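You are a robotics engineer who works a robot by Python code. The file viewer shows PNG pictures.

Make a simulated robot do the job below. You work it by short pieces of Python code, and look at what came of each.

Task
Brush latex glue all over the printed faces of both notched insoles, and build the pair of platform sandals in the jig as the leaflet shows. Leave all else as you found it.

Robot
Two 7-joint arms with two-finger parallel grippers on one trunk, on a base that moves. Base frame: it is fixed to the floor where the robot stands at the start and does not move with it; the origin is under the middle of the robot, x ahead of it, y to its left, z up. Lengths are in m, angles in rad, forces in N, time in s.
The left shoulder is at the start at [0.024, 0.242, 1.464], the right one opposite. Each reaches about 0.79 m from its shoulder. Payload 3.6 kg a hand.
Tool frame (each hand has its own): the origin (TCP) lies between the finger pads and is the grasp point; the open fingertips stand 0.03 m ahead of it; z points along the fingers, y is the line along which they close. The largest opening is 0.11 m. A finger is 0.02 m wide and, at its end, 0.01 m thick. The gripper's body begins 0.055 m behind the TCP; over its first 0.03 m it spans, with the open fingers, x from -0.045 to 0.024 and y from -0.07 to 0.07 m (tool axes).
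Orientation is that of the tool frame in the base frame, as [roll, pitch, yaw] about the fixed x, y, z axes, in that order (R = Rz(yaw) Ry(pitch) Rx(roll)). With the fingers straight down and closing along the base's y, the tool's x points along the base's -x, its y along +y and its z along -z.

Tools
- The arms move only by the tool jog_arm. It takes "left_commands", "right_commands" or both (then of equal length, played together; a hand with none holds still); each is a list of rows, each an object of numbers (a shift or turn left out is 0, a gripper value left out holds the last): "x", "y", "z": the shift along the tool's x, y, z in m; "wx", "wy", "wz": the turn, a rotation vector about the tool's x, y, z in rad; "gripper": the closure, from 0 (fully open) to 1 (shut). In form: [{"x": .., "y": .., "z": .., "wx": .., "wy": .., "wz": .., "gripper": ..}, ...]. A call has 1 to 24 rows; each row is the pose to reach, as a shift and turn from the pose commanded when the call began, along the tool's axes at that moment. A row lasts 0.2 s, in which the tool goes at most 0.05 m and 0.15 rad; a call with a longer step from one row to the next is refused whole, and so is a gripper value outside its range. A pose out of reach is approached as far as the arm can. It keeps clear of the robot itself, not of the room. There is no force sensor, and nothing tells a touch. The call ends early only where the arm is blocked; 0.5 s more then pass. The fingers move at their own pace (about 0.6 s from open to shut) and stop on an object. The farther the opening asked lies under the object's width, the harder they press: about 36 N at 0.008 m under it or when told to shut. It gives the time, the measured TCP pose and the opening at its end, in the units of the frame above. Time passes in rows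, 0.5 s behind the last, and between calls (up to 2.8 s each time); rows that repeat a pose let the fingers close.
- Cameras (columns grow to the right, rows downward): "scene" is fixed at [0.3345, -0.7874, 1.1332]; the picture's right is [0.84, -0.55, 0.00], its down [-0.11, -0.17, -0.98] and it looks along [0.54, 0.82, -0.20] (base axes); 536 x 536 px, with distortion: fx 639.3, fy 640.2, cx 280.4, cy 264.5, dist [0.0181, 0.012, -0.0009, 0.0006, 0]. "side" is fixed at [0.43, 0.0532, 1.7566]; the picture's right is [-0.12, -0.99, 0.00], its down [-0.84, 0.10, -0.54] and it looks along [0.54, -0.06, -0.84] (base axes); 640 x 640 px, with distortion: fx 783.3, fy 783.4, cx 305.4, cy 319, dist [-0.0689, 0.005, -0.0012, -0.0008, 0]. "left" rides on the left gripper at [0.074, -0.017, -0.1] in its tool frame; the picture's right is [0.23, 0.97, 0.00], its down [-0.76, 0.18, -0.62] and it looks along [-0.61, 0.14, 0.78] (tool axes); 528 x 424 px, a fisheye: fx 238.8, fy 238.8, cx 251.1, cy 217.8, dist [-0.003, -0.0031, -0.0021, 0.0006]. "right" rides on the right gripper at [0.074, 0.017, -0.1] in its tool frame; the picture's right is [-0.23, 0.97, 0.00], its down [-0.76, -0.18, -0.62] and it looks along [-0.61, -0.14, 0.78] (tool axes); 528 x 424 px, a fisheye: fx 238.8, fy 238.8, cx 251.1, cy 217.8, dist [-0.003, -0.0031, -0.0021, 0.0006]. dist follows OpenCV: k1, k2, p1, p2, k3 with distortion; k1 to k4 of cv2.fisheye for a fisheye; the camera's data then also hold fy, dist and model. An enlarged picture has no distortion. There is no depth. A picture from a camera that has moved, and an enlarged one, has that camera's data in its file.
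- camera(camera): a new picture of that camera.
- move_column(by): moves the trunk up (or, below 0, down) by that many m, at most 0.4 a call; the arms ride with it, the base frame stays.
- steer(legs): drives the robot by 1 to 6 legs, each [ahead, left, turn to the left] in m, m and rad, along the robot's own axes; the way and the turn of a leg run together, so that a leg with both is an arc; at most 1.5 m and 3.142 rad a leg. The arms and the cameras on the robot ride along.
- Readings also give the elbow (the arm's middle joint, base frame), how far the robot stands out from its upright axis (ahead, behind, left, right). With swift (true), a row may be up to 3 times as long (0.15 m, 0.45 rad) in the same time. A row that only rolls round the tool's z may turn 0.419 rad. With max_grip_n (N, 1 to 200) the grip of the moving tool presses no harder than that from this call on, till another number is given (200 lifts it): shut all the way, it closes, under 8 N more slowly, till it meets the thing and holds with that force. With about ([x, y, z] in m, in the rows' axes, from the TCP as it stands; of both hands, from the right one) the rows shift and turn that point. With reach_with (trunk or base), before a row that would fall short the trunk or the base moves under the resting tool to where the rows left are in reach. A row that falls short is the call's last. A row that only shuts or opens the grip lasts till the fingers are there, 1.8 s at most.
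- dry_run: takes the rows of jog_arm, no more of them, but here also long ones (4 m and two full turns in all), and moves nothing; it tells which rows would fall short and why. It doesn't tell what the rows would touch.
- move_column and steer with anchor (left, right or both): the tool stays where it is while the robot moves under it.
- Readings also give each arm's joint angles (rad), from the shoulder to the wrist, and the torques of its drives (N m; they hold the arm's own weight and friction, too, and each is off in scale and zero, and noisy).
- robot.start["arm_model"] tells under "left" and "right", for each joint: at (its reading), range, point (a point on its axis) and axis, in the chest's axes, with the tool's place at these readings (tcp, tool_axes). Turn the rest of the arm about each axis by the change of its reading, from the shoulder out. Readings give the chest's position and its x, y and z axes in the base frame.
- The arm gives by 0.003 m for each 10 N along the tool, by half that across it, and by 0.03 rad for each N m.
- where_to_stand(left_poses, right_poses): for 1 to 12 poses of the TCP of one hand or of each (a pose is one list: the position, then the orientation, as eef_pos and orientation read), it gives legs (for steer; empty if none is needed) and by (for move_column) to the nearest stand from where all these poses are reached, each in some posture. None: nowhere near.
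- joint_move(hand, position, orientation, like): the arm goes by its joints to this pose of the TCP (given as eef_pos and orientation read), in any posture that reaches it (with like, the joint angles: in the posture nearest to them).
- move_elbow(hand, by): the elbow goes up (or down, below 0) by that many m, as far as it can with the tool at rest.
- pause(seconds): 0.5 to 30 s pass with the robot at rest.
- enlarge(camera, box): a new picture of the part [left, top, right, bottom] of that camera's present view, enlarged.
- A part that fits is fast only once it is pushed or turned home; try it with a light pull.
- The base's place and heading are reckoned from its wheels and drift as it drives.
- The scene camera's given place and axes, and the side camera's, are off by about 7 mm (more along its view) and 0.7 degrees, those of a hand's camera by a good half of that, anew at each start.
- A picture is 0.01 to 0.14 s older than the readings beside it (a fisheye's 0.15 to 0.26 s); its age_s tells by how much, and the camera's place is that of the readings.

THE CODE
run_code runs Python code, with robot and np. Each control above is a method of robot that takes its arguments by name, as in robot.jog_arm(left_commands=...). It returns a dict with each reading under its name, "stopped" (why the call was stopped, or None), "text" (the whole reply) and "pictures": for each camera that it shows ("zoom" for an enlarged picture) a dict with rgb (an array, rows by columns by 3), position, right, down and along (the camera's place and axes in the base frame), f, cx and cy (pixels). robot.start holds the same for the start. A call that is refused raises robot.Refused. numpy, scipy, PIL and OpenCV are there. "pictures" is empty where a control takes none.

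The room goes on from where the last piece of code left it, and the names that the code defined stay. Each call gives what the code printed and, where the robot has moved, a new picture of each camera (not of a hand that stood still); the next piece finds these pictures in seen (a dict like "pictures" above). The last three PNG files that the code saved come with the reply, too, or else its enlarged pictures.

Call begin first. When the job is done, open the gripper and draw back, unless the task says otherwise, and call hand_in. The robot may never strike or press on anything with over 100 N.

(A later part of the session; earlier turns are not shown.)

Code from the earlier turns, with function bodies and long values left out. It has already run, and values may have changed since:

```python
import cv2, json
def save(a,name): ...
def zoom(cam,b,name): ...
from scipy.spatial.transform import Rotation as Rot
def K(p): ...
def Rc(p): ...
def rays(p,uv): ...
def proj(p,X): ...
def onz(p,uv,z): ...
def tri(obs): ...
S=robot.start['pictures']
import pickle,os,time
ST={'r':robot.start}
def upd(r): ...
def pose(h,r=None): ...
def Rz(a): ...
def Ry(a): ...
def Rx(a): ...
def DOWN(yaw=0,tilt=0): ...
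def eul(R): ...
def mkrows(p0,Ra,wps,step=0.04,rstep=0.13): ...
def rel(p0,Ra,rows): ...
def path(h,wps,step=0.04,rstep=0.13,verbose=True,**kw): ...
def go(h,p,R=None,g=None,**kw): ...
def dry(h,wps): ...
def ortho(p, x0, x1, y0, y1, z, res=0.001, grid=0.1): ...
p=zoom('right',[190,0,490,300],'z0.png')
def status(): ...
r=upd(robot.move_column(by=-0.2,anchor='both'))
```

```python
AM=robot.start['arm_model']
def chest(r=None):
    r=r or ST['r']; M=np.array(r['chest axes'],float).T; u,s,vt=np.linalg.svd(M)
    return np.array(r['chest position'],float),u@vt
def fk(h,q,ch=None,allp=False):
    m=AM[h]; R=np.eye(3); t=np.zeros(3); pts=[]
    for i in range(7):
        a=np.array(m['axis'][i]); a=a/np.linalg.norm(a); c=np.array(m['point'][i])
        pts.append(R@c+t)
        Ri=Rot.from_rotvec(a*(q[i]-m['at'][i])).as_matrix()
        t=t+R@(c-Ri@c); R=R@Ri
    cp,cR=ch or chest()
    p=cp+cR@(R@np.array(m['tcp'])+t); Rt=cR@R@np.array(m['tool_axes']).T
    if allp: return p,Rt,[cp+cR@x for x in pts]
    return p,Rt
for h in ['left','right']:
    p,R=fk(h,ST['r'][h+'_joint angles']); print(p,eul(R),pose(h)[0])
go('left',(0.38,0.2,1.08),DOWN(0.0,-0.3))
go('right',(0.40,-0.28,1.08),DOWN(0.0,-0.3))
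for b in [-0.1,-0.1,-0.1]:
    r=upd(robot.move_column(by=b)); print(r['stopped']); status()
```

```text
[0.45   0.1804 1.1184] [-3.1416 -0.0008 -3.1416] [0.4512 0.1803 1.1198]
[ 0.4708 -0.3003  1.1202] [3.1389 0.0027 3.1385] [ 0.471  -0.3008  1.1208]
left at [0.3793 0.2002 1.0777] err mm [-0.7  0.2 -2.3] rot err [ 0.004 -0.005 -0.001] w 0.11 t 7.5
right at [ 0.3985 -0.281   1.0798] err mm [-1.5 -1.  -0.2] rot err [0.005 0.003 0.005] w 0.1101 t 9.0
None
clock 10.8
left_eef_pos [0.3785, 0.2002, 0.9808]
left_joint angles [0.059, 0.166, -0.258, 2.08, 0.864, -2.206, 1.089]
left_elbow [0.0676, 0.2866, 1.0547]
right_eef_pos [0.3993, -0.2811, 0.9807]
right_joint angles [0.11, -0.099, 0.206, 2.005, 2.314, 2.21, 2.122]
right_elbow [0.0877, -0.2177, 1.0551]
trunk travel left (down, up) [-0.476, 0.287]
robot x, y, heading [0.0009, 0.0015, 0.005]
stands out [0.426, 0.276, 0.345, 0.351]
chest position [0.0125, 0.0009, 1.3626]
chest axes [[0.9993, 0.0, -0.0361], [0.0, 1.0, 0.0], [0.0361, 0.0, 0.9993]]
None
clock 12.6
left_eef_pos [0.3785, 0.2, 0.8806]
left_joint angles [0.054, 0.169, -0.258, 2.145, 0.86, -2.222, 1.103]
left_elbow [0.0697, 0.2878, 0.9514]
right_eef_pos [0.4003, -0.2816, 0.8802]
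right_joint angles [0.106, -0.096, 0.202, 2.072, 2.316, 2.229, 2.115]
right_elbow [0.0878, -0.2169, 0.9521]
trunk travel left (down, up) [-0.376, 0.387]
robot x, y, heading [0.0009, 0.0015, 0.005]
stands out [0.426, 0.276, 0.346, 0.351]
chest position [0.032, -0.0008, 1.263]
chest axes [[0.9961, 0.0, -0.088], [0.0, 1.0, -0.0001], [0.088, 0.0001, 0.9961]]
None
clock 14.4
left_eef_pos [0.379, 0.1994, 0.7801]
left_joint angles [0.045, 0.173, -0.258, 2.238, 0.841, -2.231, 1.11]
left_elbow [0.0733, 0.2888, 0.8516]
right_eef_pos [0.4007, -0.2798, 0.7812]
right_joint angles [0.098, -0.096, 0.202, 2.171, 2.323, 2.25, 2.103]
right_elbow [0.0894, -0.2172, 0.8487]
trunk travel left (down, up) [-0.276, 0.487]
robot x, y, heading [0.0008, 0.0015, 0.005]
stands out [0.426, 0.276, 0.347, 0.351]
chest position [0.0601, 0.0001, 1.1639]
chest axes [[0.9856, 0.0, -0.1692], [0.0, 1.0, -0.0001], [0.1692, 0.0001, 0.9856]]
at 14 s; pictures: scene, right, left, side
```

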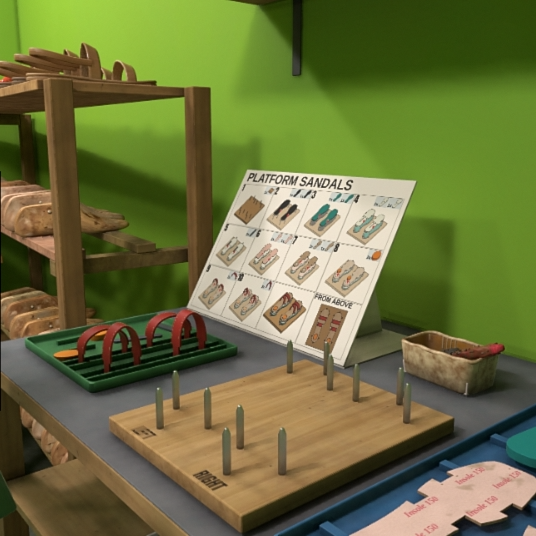

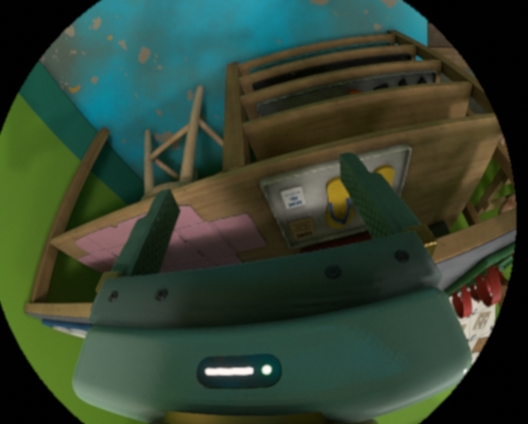

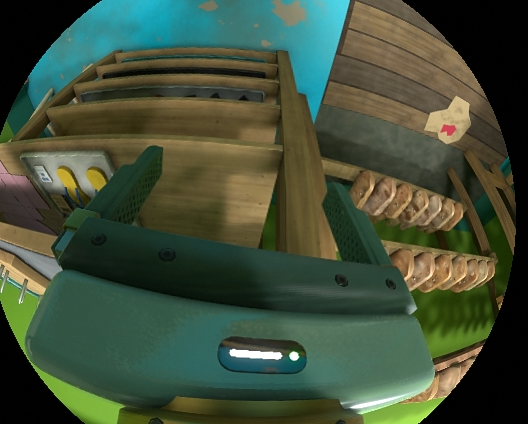

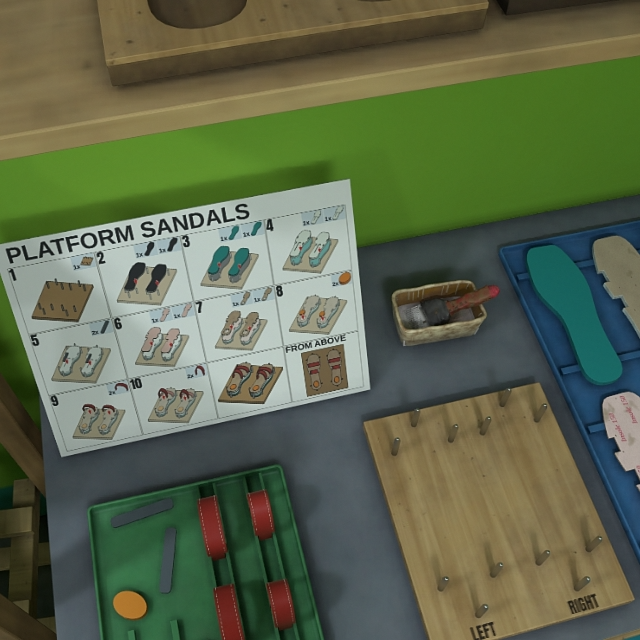

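```python
print(dry('left',[((0.30,0.40,0.85),DOWN(0.5,-0.1)),((0.12,0.50,0.85),DOWN(1.2,0.1))]))
print(dry('right',[((0.30,-0.42,0.85),DOWN(-0.5,-0.1)),((0.12,-0.50,0.85),DOWN(-1.2,0.1))]))
for uv in [(258,42),(200,22),(315,38)]:
    print([onz(S['left'],[uv],z)[0] for z in (0,0.15,0.3)])
save(ortho(seen['left'],-0.2,1.2,-0.8,1.4,0.0,0.003,0.2),'z1.png')
```

```text
every row is in reach
every row is in reach
[array([0.1934, 0.0404, 0.    ]), array([0.2041, 0.039 , 0.15  ]), array([0.2148, 0.0375, 0.3   ])]
[array([ 0.1444, -0.2188,  0.    ]), array([ 0.1619, -0.1845,  0.15  ]), array([ 0.1793, -0.1501,  0.3   ])]
[array([0.103 , 0.2677, 0.    ]), array([0.1262, 0.2348, 0.15  ]), array([0.1493, 0.2019, 0.3   ])]
at 14 s; pictures: scene, side, z1.png
```

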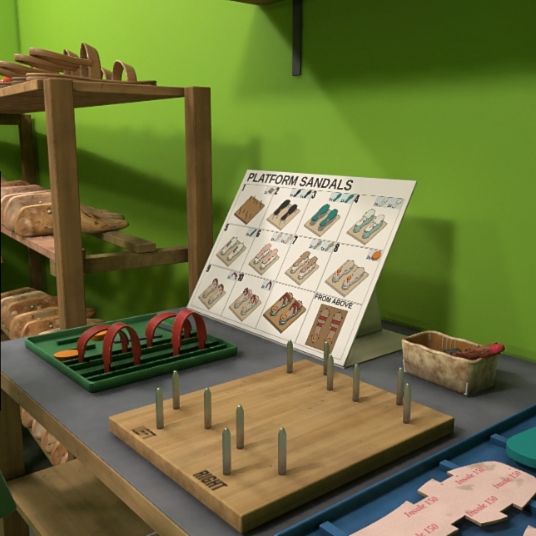

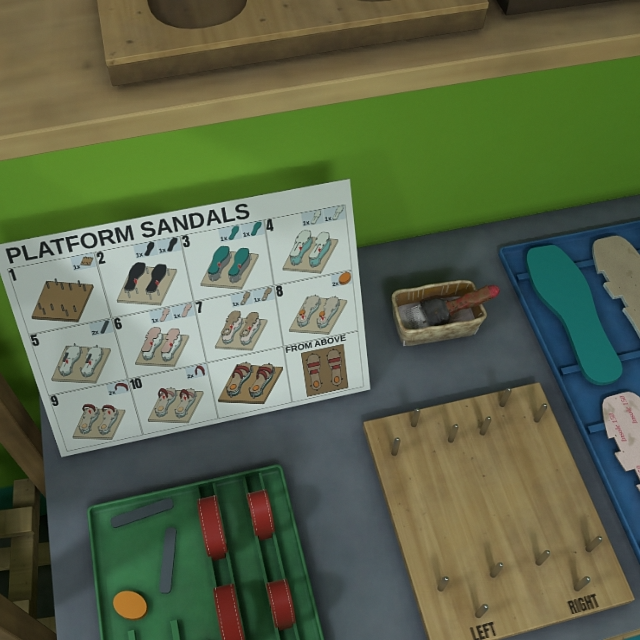

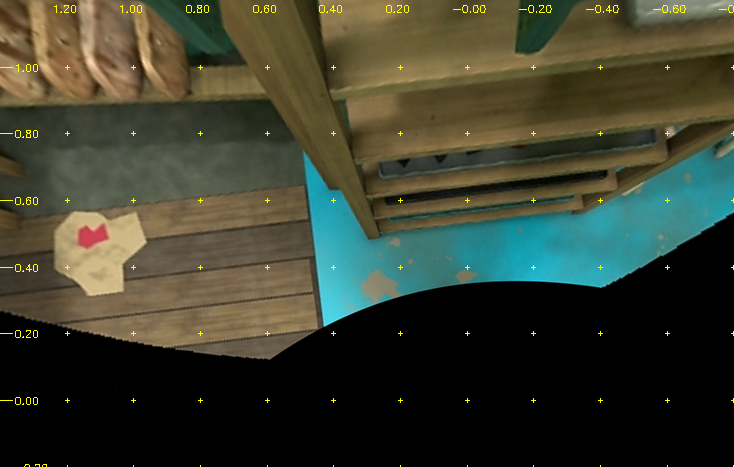

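```python
path('left',[((0.30,0.40,0.85),DOWN(0.5,-0.1)),((0.10,0.50,0.85),DOWN(1.3,0.1))])
path('right',[((0.30,-0.42,0.85),DOWN(-0.5,-0.1)),((0.10,-0.50,0.85),DOWN(-1.3,0.1))])
status()
r=upd(robot.move_column(by=-0.1)); print(r['stopped']); status()
r=upd(robot.move_column(by=-0.1)); print(r['stopped']); status()
```

```text
left at [0.0991 0.5009 0.8498] err mm [-0.9  0.9 -0.2] rot err [-0.001 -0.003  0.002] w 0.11 t 17.4
right at [ 0.0987 -0.4973  0.8516] err mm [-1.3  2.7  1.6] rot err [ 0.001 -0.    -0.007] w 0.1101 t 20.4
clock 20.4
left_eef_pos [0.0995, 0.5005, 0.8497]
left_joint angles [-0.812, 0.375, 1.127, 2.281, 1.977, -2.337, 1.765]
left_elbow [-0.1469, 0.3806, 0.9944]
right_eef_pos [0.0987, -0.4973, 0.8516]
right_joint angles [-0.588, 0.274, 1.19, 2.297, 2.801, 2.88, 2.604]
right_elbow [-0.1103, -0.3528, 0.9383]
trunk travel left (down, up) [-0.276, 0.487]
robot x, y, heading [0.0009, 0.0015, 0.005]
stands out [0.25, 0.276, 0.578, 0.567]
chest position [0.0614, 0.0003, 1.1635]
chest axes [[0.9854, 0.0, -0.17], [0.0, 1.0, -0.0001], [0.17, 0.0001, 0.9854]]
None
clock 22.1
left_eef_pos [0.0986, 0.5007, 0.7503]
left_joint angles [-1.157, 0.442, 1.119, 2.286, 1.819, -1.705, 1.454]
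left_elbow [-0.1477, 0.3996, 1.0064]
right_eef_pos [0.0983, -0.4977, 0.7507]
right_joint angles [-0.517, 0.183, 1.288, 2.295, 2.826, 2.855, 2.491]
right_elbow [-0.0897, -0.3276, 0.8445]
trunk travel left (down, up) [-0.176, 0.587]
robot x, y, heading [0.0008, 0.0015, 0.005]
stands out [0.28, 0.276, 0.574, 0.571]
chest position [0.1005, 0.0005, 1.0637]
chest axes [[0.9603, 0.0, -0.2789], [0.0, 1.0, -0.0001], [0.2789, 0.0001, 0.9603]]
None
clock 23.9
left_eef_pos [0.0996, 0.5004, 0.6505]
left_joint angles [-1.161, 0.34, 1.127, 2.271, 1.81, -1.545, 1.246]
left_elbow [-0.1179, 0.3709, 0.9475]
right_eef_pos [0.0991, -0.4981, 0.6503]
right_joint angles [-0.41, 0.087, 1.415, 2.279, 2.827, 2.871, 2.314]
right_elbow [-0.0585, -0.2989, 0.7422]
trunk travel left (down, up) [-0.076, 0.687]
robot x, y, heading [0.0008, 0.0015, 0.005]
stands out [0.33, 0.276, 0.575, 0.575]
chest position [0.1484, -0.0012, 0.9627]
chest axes [[0.9111, 0.0, -0.4121], [0.0, 1.0, 0.0], [0.4121, 0.0, 0.9111]]
at 24 s; pictures: scene, right, left, side
```

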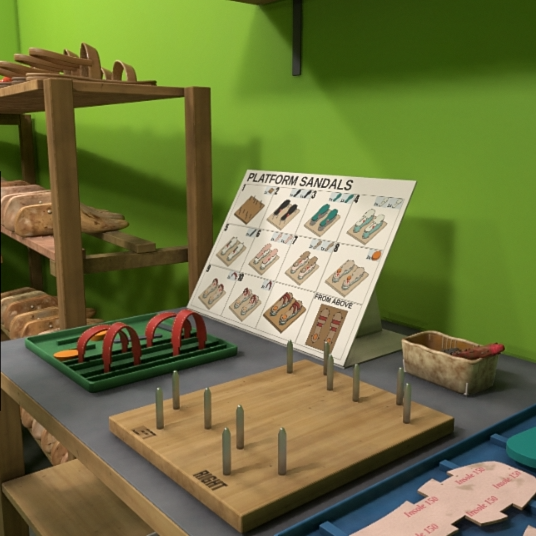

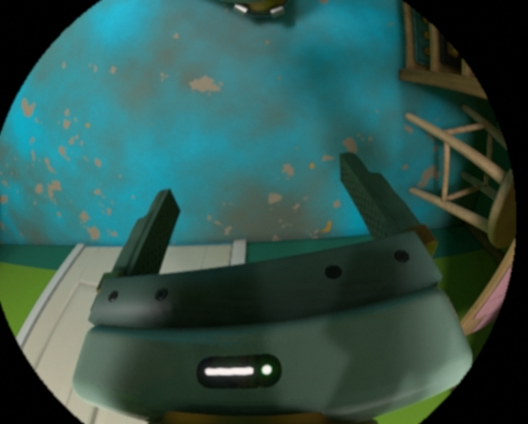

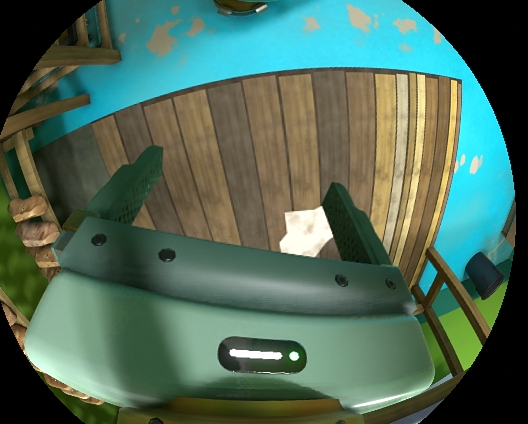

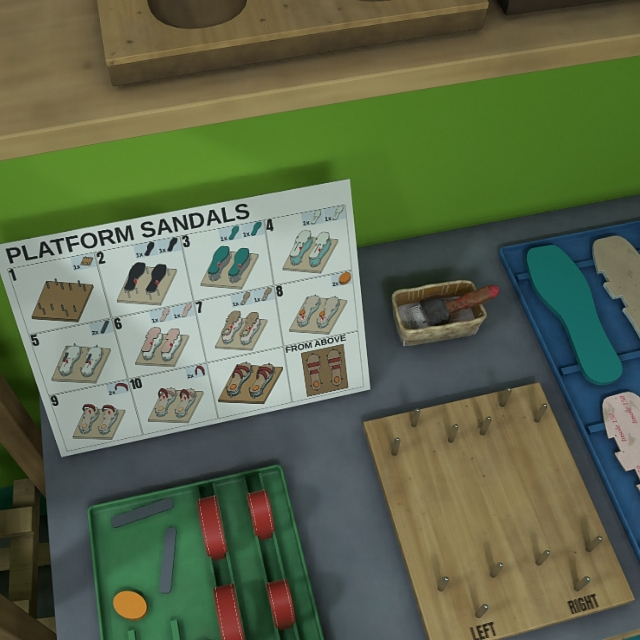

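```python
r=upd(robot.move_column(by=0.39)); print(r['stopped']); status()
path('left',[((0.30,0.40,1.03),DOWN(0.5,-0.2)),((0.40,0.22,1.03),DOWN(0,-0.2))])
path('right',[((0.30,-0.42,1.03),DOWN(-0.5,-0.2)),((0.40,-0.26,1.03),DOWN(0,-0.2))])
status()
```

```text
None
clock 29.3
left_eef_pos [0.0987, 0.5011, 1.0388]
left_joint angles [-1.159, 0.653, 1.03, 2.251, 1.852, -1.895, 1.756]
left_elbow [-0.1746, 0.4534, 1.2551]
right_eef_pos [0.0986, -0.4985, 1.0403]
right_joint angles [-0.646, 0.384, 1.065, 2.262, 2.793, 2.875, 2.737]
right_elbow [-0.1303, -0.382, 1.1249]
trunk travel left (down, up) [-0.466, 0.297]
robot x, y, heading [0.0009, 0.0015, 0.005]
stands out [0.25, 0.276, 0.579, 0.563]
chest position [0.0148, -0.0001, 1.3521]
chest axes [[0.9992, 0.0, -0.0402], [0.0, 1.0, -0.0001], [0.0402, 0.0001, 0.9992]]
left at [0.4027 0.2192 1.0273] err mm [ 2.7 -0.8 -2.7] rot err [-0.003  0.011  0.002] w 0.11 t 32.4
right at [ 0.4014 -0.2618  1.0311] err mm [ 1.4 -1.8  1.1] rot err [-0.006 -0.002 -0.005] w 0.1101 t 35.3
clock 35.3
left_eef_pos [0.4023, 0.2201, 1.0269]
left_joint angles [0.496, 0.646, -0.642, 2.063, 1.524, -2.281, 1.648]
left_elbow [0.1701, 0.4137, 1.1273]
right_eef_pos [0.4014, -0.2618, 1.0311]
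right_joint angles [0.271, 0.382, -0.202, 2.08, 2.445, 2.653, 2.423]
right_elbow [0.1293, -0.3522, 1.0754]
trunk travel left (down, up) [-0.466, 0.297]
robot x, y, heading [0.0009, 0.0015, 0.005]
stands out [0.435, 0.276, 0.491, 0.419]
chest position [0.0146, 0.0001, 1.3508]
chest axes [[0.9992, -0.0001, -0.0407], [0.0001, 1.0, -0.0002], [0.0407, 0.0002, 0.9992]]
at 35 s; pictures: scene, right, left, side
```

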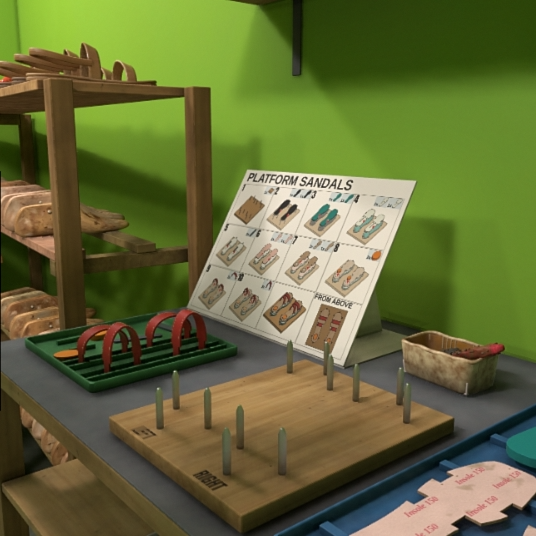

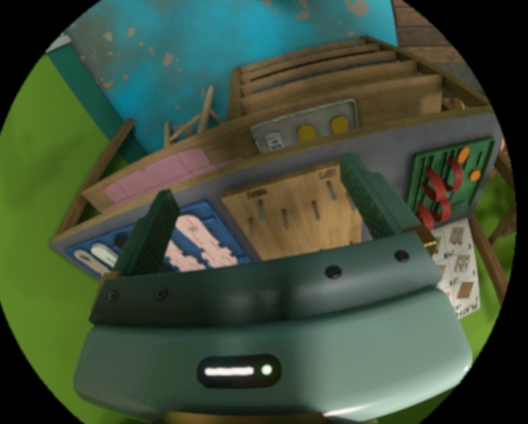

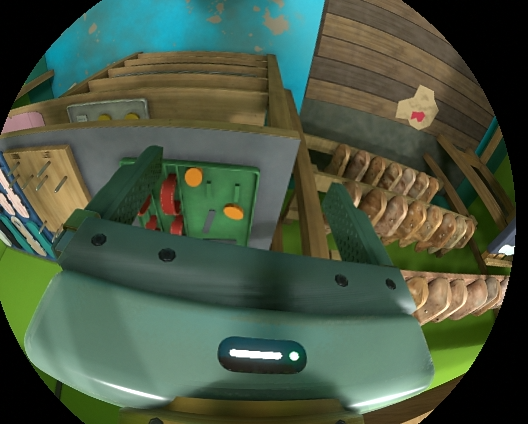

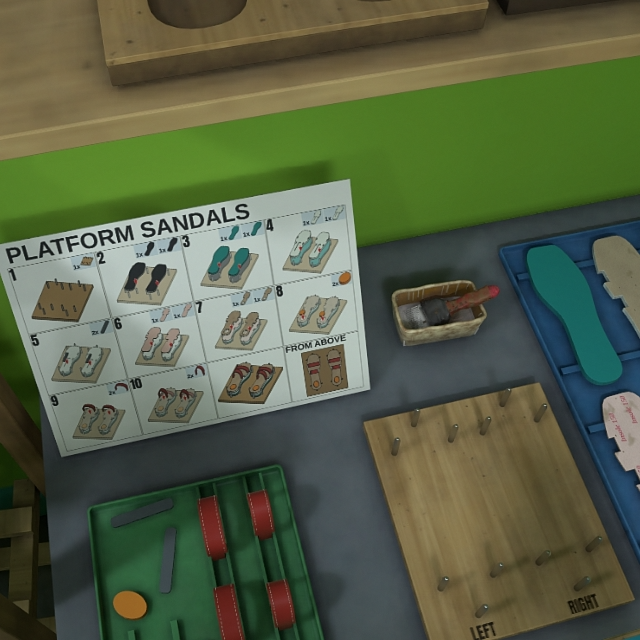

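```python
r=upd(robot.steer(legs=[[0,0,0.108],[0,-0.341,0],[0.19,0,0]])); print(r['stopped']); status()
```

```text
None
clock 40.6
left_eef_pos [0.6016, -0.0558, 1.0277]
left_joint angles [0.496, 0.646, -0.642, 2.063, 1.524, -2.281, 1.648]
left_elbow [0.3522, 0.1134, 1.1256]
right_eef_pos [0.6517, -0.5356, 1.0316]
right_joint angles [0.265, 0.38, -0.197, 2.084, 2.447, 2.651, 2.423]
right_elbow [0.3922, -0.6535, 1.0742]
trunk travel left (down, up) [-0.465, 0.298]
robot x, y, heading [0.2284, -0.3176, 0.096]
stands out [0.435, 0.314, 0.491, 0.419]
chest position [0.2408, -0.3163, 1.3512]
chest axes [[0.9937, 0.105, -0.0403], [-0.1051, 0.9945, 0.0], [0.0401, 0.0043, 0.9992]]
at 41 s; pictures: scene, right, left, side
```

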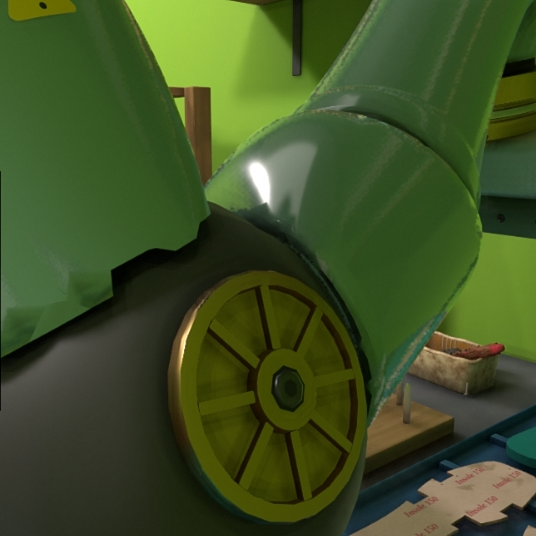

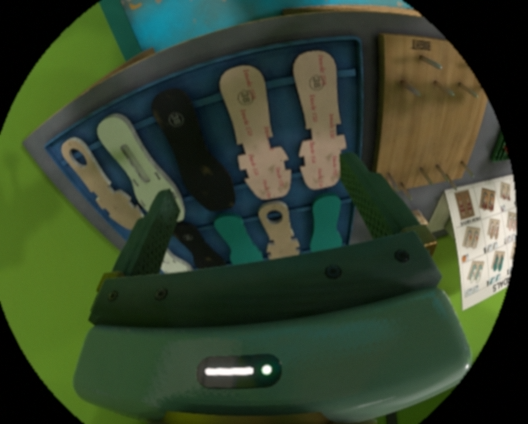

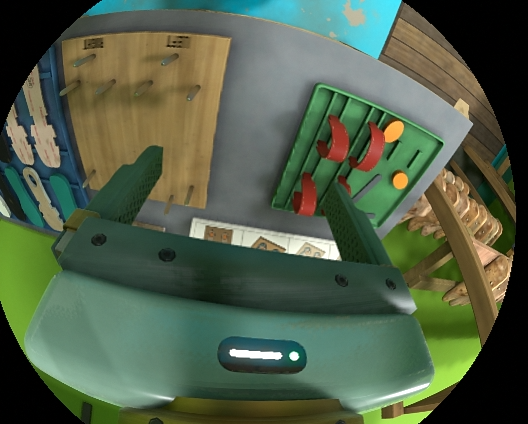

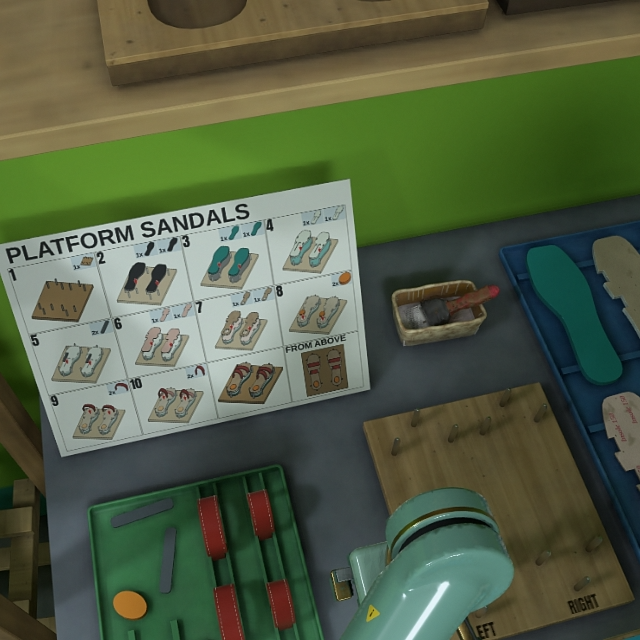

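```python
def hires(cam,box=None,s=3,tile=150):
    r=robot.camera(camera=cam); b=r['pictures'][cam]
    H,W=b['rgb'].shape[:2]
    if box is None: box=[0,0,W,H]
    box=[int(max(0,box[0])),int(max(0,box[1])),int(min(W,box[2])),int(min(H,box[3]))]
    p={k:v for k,v in b.items() if k!='rgb'}
    p['f']=b['f']*s; p['fy']=b.get('fy',b['f'])*s; p['cx']=(b['cx']+.5)*s-.5; p['cy']=(b['cy']+.5)*s-.5
    out=cv2.resize(b['rgb'],(W*s,H*s),interpolation=cv2.INTER_CUBIC)
    nx=int(np.ceil((box[2]-box[0])/tile)); ny=int(np.ceil((box[3]-box[1])/tile))
    xs=np.linspace(box[0],box[2],nx+1).astype(int); ys=np.linspace(box[1],box[3],ny+1).astype(int)
    for i in range(nx):
        for j in range(ny):
            bb=[max(0,int(xs[i])-3),max(0,int(ys[j])-3),min(W,int(xs[i+1])+3),min(H,int(ys[j+1])+3)]
            try: z=robot.enlarge(camera=cam,box=bb)['pictures']['zoom']
            except robot.Refused as e: print('refused',bb,e); continue
            U,V=np.meshgrid(np.arange(xs[i]*s,xs[i+1]*s),np.arange(ys[j]*s,ys[j+1]*s))
            X=np.array(z['position'])+rays(p,np.c_[U.ravel(),V.ravel()])
            uv=proj(z,X).reshape(*U.shape,2).astype(np.float32)
            t=cv2.remap(np.ascontiguousarray(z['rgb']),uv[...,0],uv[...,1],cv2.INTER_CUBIC)
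            h_,w_=z['rgb'].shape[:2]
            ok=(uv[...,0]>=1)&(uv[...,0]<w_-2)&(uv[...,1]>=1)&(uv[...,1]<h_-2)
            sub=out[ys[j]*s:ys[j+1]*s,xs[i]*s:xs[i+1]*s]; sub[ok]=t[ok]
    p['rgb']=out; p['cam']=cam; p['s']=s
    if cam in('left','right'):
        if 'left_eef_pos' in r: upd(r)
        p['tool']=pose(cam); p['q']=ST['r'][cam+'_joint angles']; p['w']=ST['r'][cam+'_gripper_width']
    return p
t=time.time()
pl=hires('left',[40,0,460,280],s=3,tile=140); print(time.time()-t)
pr=hires('right',[40,0,460,280],s=3,tile=140); print(time.time()-t)
save(pl['rgb'][:900,100:1400],'z0.png'); save(pr['rgb'][:900,100:1400],'z1.png')
for p in (pl,pr):
    tp,tR=p['tool']; print(tR.T@(p['position']-tp)); print(tR.T@Rc(p))
print(robot.camera(camera='left').keys())
```

```text
5.81294322013855
10.822620868682861
[ 0.0726 -0.0177 -0.0984]
[[ 0.2295 -0.7608 -0.6071]
 [ 0.9733  0.1789  0.1438]
 [-0.0007 -0.6239  0.7815]]
[ 0.0733  0.0177 -0.0999]
[[-0.2259 -0.7609 -0.6083]
 [ 0.9742 -0.1765 -0.141 ]
 [-0.0001 -0.6244  0.7811]]
dict_keys(['stopped', 'text', 'taken', 'pictures'])
at 41 s; pictures: z0.png, z1.png
```

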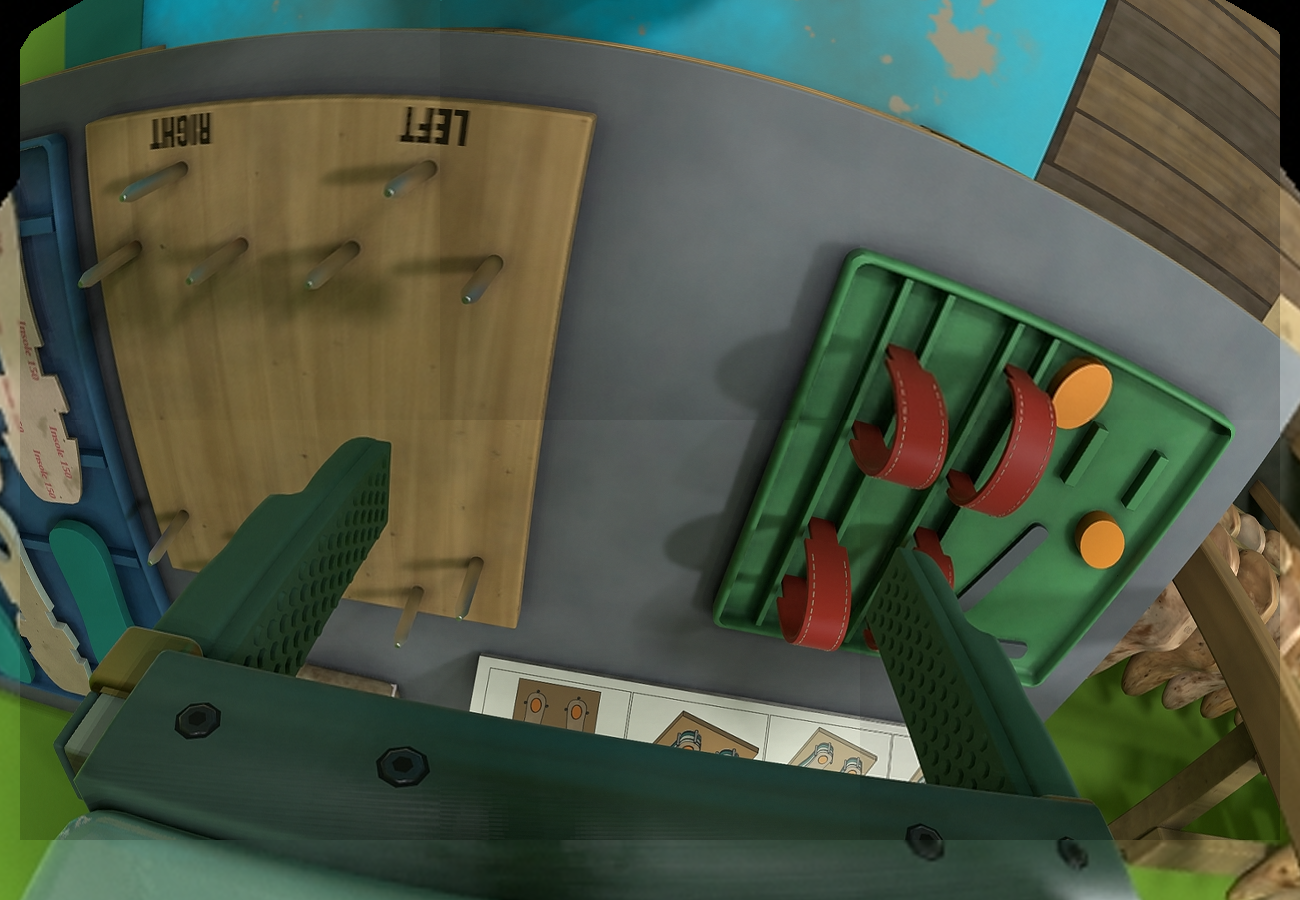

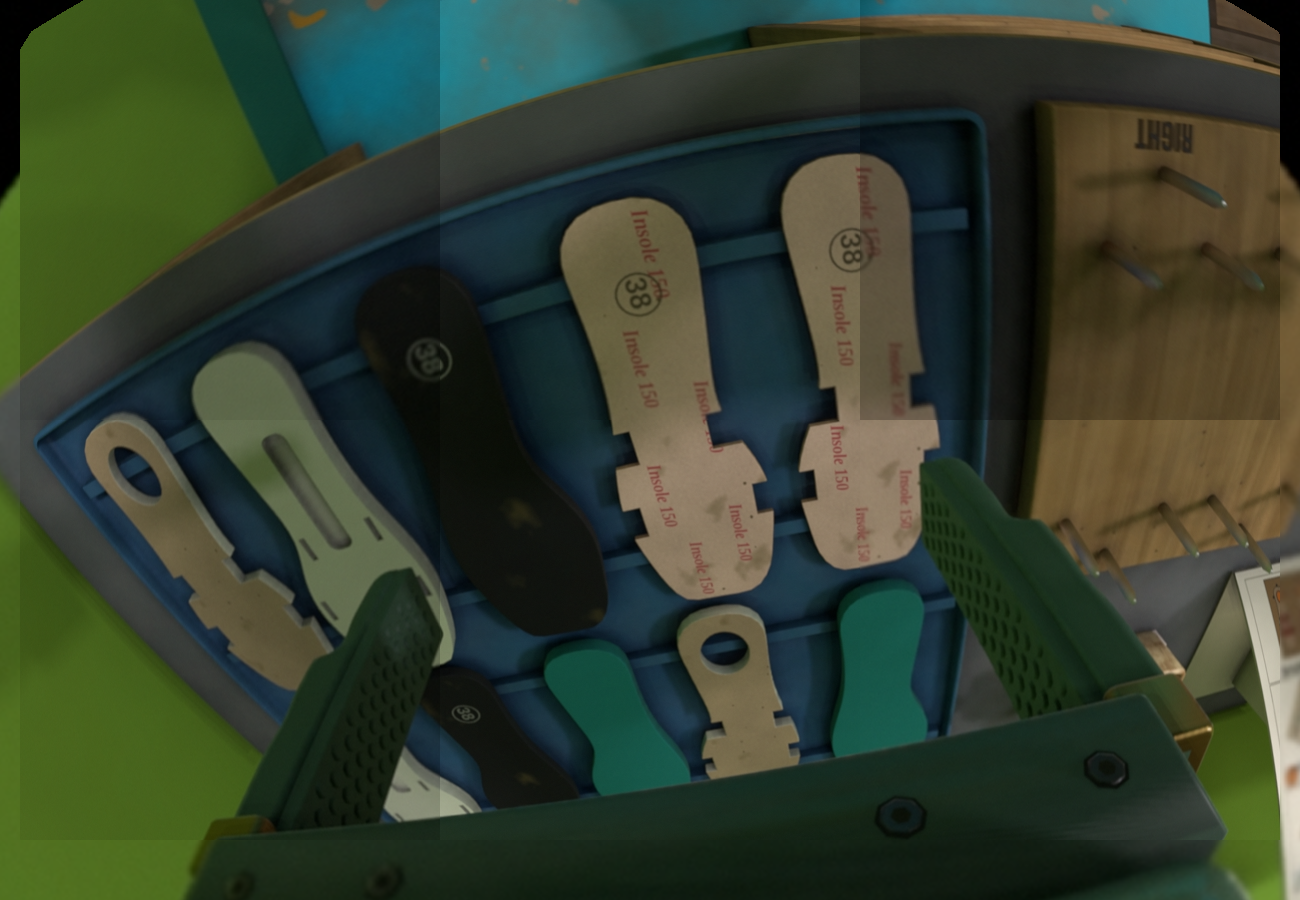

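```python
CMD={}
def sync(h=None):
    for k in ([h] if h else ['left','right']): CMD[k]=pose(k)
sync()
def path(h,wps,step=0.04,rstep=0.13,verbose=True,hold=1,**kw):
    p0,Ra=CMD[h]; rows=mkrows(p0,Ra,wps,step,rstep); rows+= [rows[-1]]*hold
    ok=True
    while rows:
        ch,rows=rows[:24],rows[24:]
        r=upd(robot.jog_arm(**{h+'_commands':rel(p0,Ra,ch)},**kw))
        p0,Ra=ch[-1][0],ch[-1][1]; CMD[h]=(p0,Ra)
        pm,Rm=pose(h)
        e=np.linalg.norm(pm-p0); er=np.linalg.norm(Rot.from_matrix(Rm@Ra.T).as_rotvec())
        if r['stopped'] or e>0.012 or er>0.06 or 'short' in r['text']:
            print('!! stopped',r['stopped'],'err',pm-p0,er); print([l for l in r['text'].split('\n') if not l.startswith(('left_','right_','chest','clock'))]); sync(h); ok=False; break
    if verbose: print(h,'at',pm,'err mm',np.round((pm-p0)*1000,1),'rot err',np.round(Rot.from_matrix(Rm@Ra.T).as_rotvec(),3),'w',r[h+'_gripper_width'],'elbow z',r[h+'_elbow'][2],'t',r['clock'])
    r['ok']=ok
    return r
def dry(h,wps):
    p0,Ra=CMD[h]
    r=robot.dry_run(**{h+'_commands':rel(p0,Ra,[(np.array(w[0],float),w[1],None) for w in wps])})
    return r['text']
Y0=0.11
VL=[]
posesL=[((0.70,-0.17,0.98),DOWN(Y0,0.0)),((0.72,-0.22,0.97),DOWN(Y0-0.8,0.0)),((0.70,-0.25,0.97),DOWN(Y0-1.5,0.0)),((0.66,-0.22,0.97),DOWN(Y0,-0.45)),((0.70,-0.17,0.97),DOWN(Y0+0.8,-0.1)),((0.74,-0.2,0.95),DOWN(Y0,0.25))]
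print(dry('left',posesL))
```

```text
every row is in reach
at 41 s; pictures: scene, side
```

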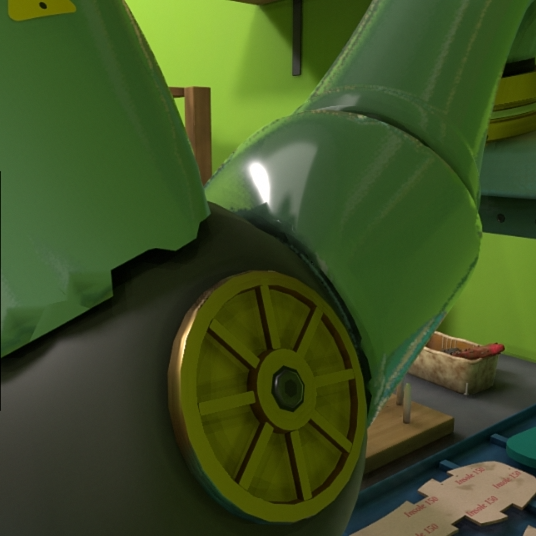

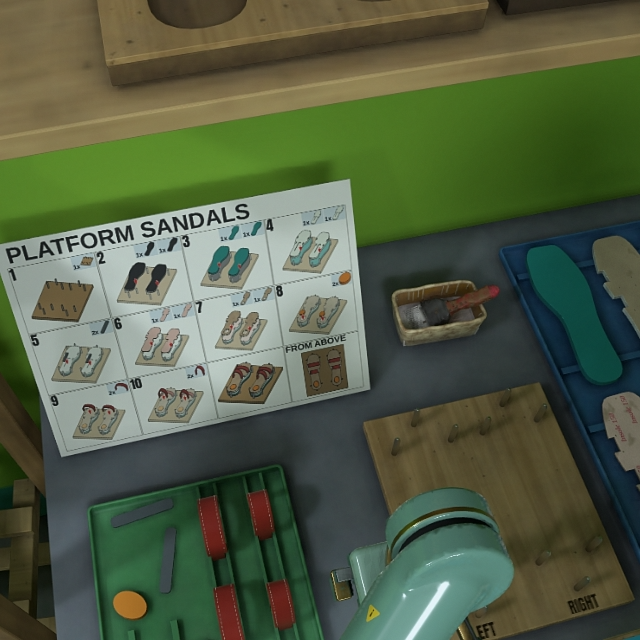

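```python
def shot(h,box=(40,0,460,280),s=3,tile=140):
    p=hires(h,list(box),s=s,tile=tile); p['cmd']=CMD[h]; p['chest']=chest(); p['base']=ST['r']['robot x, y, heading']; return p
VL=[pl]; pl['cmd']=CMD['left']; pl['chest']=chest()
for P,R in posesL:
    r=go('left',P,R,hold=3)
    if not r['ok']: break
    VL.append(shot('left'))
    p=VL[-1]; tp,tR=p['tool']; print(' cam',tR.T@(p['position']-tp),'fk',fk('left',p['q'])[0]-tp)
ims=[ortho(p,0.55,0.93,-0.40,-0.02,0.813,0.001) for p in VL[1:]]
save(np.vstack([np.hstack(ims[:3]),np.hstack(ims[3:6])]),'z0.png')
```

```text
left at [ 0.6984 -0.1698  0.9803] err mm [-1.6  0.2  0.3] rot err [-0.    -0.002  0.003] w 0.11 elbow z 1.1382 t 42.2
 cam [ 0.0728 -0.0194 -0.0999] fk [ 0.0007 -0.0014  0.0006]
left at [ 0.722  -0.22    0.9697] err mm [ 2.   0.  -0.3] rot err [0.    0.001 0.001] w 0.11 elbow z 1.1566 t 44.3
 cam [ 0.075  -0.0182 -0.0998] fk [-0.0012  0.0005  0.0006]
left at [ 0.7003 -0.249   0.97  ] err mm [0.3 1.  0. ] rot err [ 0.003 -0.     0.002] w 0.11 elbow z 1.1549 t 46.3
 cam [ 0.0732 -0.0169 -0.0993] fk [ 0.0012 -0.0013  0.0014]
left at [ 0.6604 -0.2213  0.9707] err mm [ 0.4 -1.3  0.7] rot err [-0.001 -0.001  0.003] w 0.11 elbow z 1.0724 t 49.4
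 cam [ 0.0745 -0.0166 -0.0983] fk [0.0008 0.0013 0.0001]
left at [ 0.7021 -0.1703  0.9692] err mm [ 2.1 -0.3 -0.8] rot err [-0.001  0.005  0.002] w 0.11 elbow z 1.0985 t 51.5
 cam [ 0.0745 -0.0177 -0.1008] fk [-0.0009 -0.0005  0.0018]
!! stopped None err [0.     0.0023 0.    ] 0.013058461328832607
['left hand out of reach, approached as far as the arm can: row 10 (row 10: the arm is stretched; short by 0.003 m and 0.017 rad)', "left joints allow a turn about the tool's z of: [4.014, -2.094]", 'trunk travel left (down, up): [-0.465, 0.298]', 'robot x, y, heading: [0.2282, -0.3176, 0.096]', 'stands out: [0.631, 0.314, 0.306, 0.419]']
left at [ 0.74   -0.1977  0.95  ] err mm [0.  2.3 0. ] rot err [ 0.002 -0.008  0.01 ] w 0.11 elbow z 1.2249 t 53.6
Traceback (most recent call last):
  File "code18", line 11, in <module>
    save(np.vstack([np.hstack(ims[:3]),np.hstack(ims[3:6])]),'z0.png')
         ~~~~~~~~~^^^^^^^^^^^^^^^^^^^^^^^^^^^^^^^^^^^^^^^^^^
ValueError: all the input array dimensions except for the concatenation axis must match exactly, but along dimension 1, the array at index 0 has size 1140 and the array at index 1 has size 760
at 54 s; pictures: scene, left, side, 106_zoom.png, 107_zoom.png, 108_zoom.png
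```

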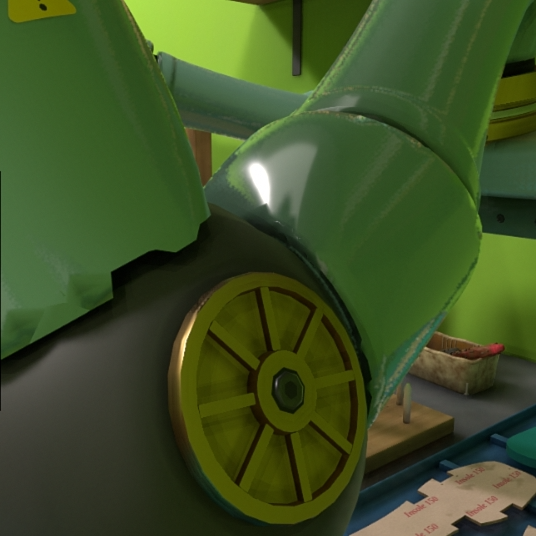

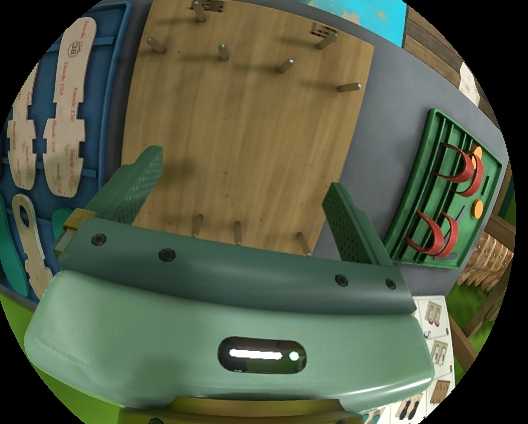

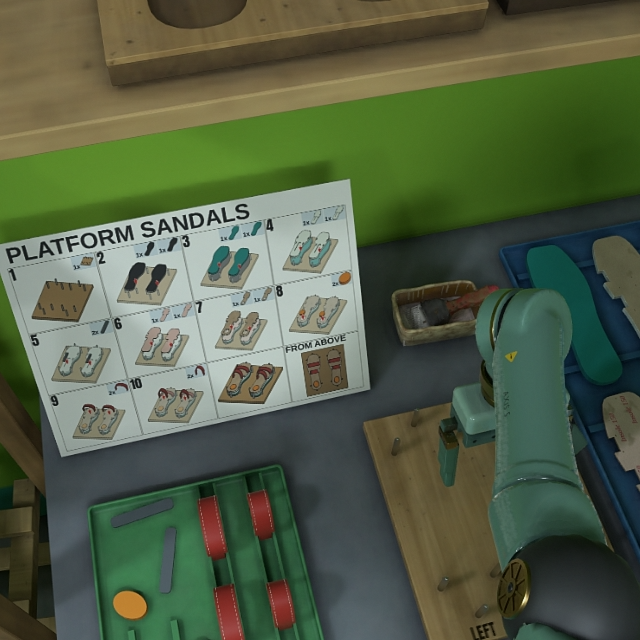

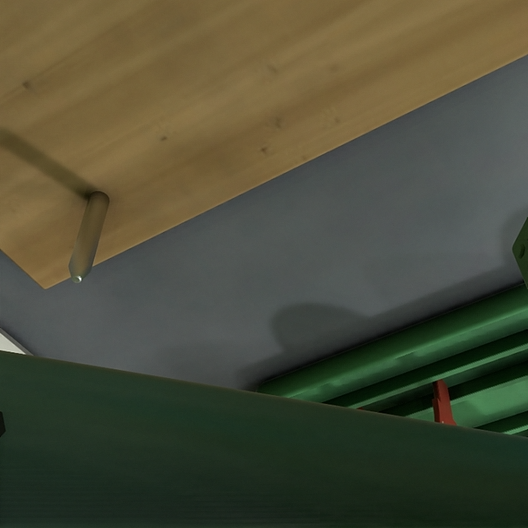

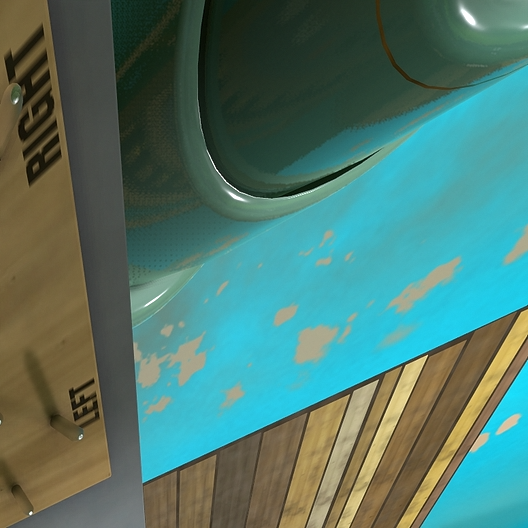

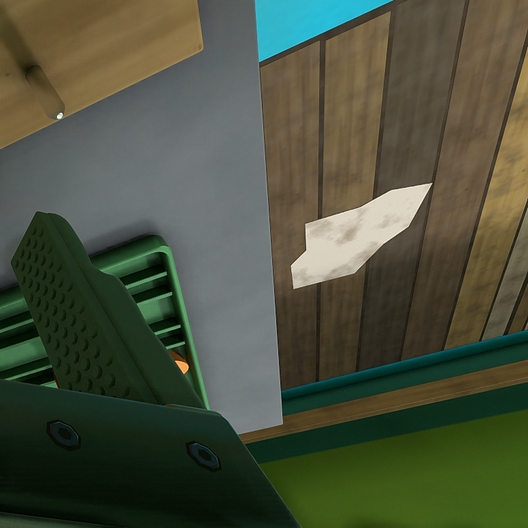

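```python
VL.append(shot('left'))
go('left',(0.60,0.08,1.03),DOWN(Y0,-0.2))
posesR=[((0.72,-0.36,0.99),DOWN(Y0,0.0)),((0.72,-0.25,0.97),DOWN(Y0+0.8,0.0)),((0.68,-0.22,0.97),DOWN(Y0+1.5,0.0)),((0.66,-0.24,0.97),DOWN(Y0,-0.45)),((0.72,-0.33,0.97),DOWN(Y0-0.8,-0.1)),((0.72,-0.28,0.95),DOWN(Y0,0.2))]
print(dry('right',posesR))
VR=[]
for P,R in posesR:
    r=go('right',P,R,hold=3)
    VR.append(shot('right'))
    p=VR[-1]; tp,tR=p['tool']; print(' cam',tR.T@(p['position']-tp),'fk',fk('right',p['q'])[0]-tp)
    if not r['ok']: break
def mosaic(ims,n=3):
    ims=list(ims)
    while len(ims)%n: ims.append(np.zeros_like(ims[0]))
    return np.vstack([np.hstack(ims[i:i+n]) for i in range(0,len(ims),n)])
save(mosaic([ortho(p,0.55,0.93,-0.40,-0.02,0.813,0.001) for p in VL[1:]]),'z0.png')
save(mosaic([ortho(p,0.55,0.93,-0.40,-0.02,0.813,0.001) for p in VR]),'z1.png')
```

```text
left at [0.6015 0.0804 1.0326] err mm [1.5 0.4 2.6] rot err [ 0.002  0.005 -0.002] w 0.11 elbow z 1.1061 t 56.3
right hand would fall short: row 4, 5, 6 (row 4: the arm would meet the robot's body; short by 0.004 m and 0.244 rad; another posture of the arm reaches the last pose; with reach_with the robot looks for a place from which the rows are in reach)
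right at [ 0.7189 -0.3597  0.9893] err mm [-1.1  0.3 -0.7] rot err [-0.001 -0.     0.003] w 0.1101 elbow z 1.1097 t 58.3
 cam [ 0.0727  0.0167 -0.1003] fk [0.0009 0.0002 0.0016]
right at [ 0.7193 -0.2497  0.9694] err mm [-0.7  0.3 -0.6] rot err [ 0.001 -0.002  0.003] w 0.1101 elbow z 1.1521 t 60.3
 cam [ 0.073   0.0174 -0.1005] fk [-0.0003 -0.0014 -0.0006]
right at [ 0.6795 -0.2184  0.9689] err mm [-0.5  1.6 -1.1] rot err [ 0.    -0.003  0.004] w 0.1101 elbow z 1.1374 t 62.2
 cam [ 0.0741  0.017  -0.1011] fk [-0.0007 -0.0013  0.0005]
!! stopped None err [ 0.0038  0.0031 -0.0009] 0.25247822303691186
["right hand out of reach, approached as far as the arm can: row 11 (row 11: the arm would meet the robot's body; short by 0.002 m and 0.122 rad)", "right joints allow a turn about the tool's z of: [0.0, -6.283]", 'trunk travel left (down, up): [-0.465, 0.298]', 'robot x, y, heading: [0.2282, -0.3176, 0.096]', 'stands out: [0.478, 0.314, 0.491, 0.303]']
right at [ 0.6638 -0.2369  0.9691] err mm [ 3.8  3.1 -0.9] rot err [-0.062  0.052  0.239] w 0.1101 elbow z 1.078 t 65.0
 cam [ 0.0737  0.0187 -0.1025] fk [-0.0016  0.0003  0.0003]
at 65 s; pictures: scene, right, left, side, z0.png, z1.png
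```

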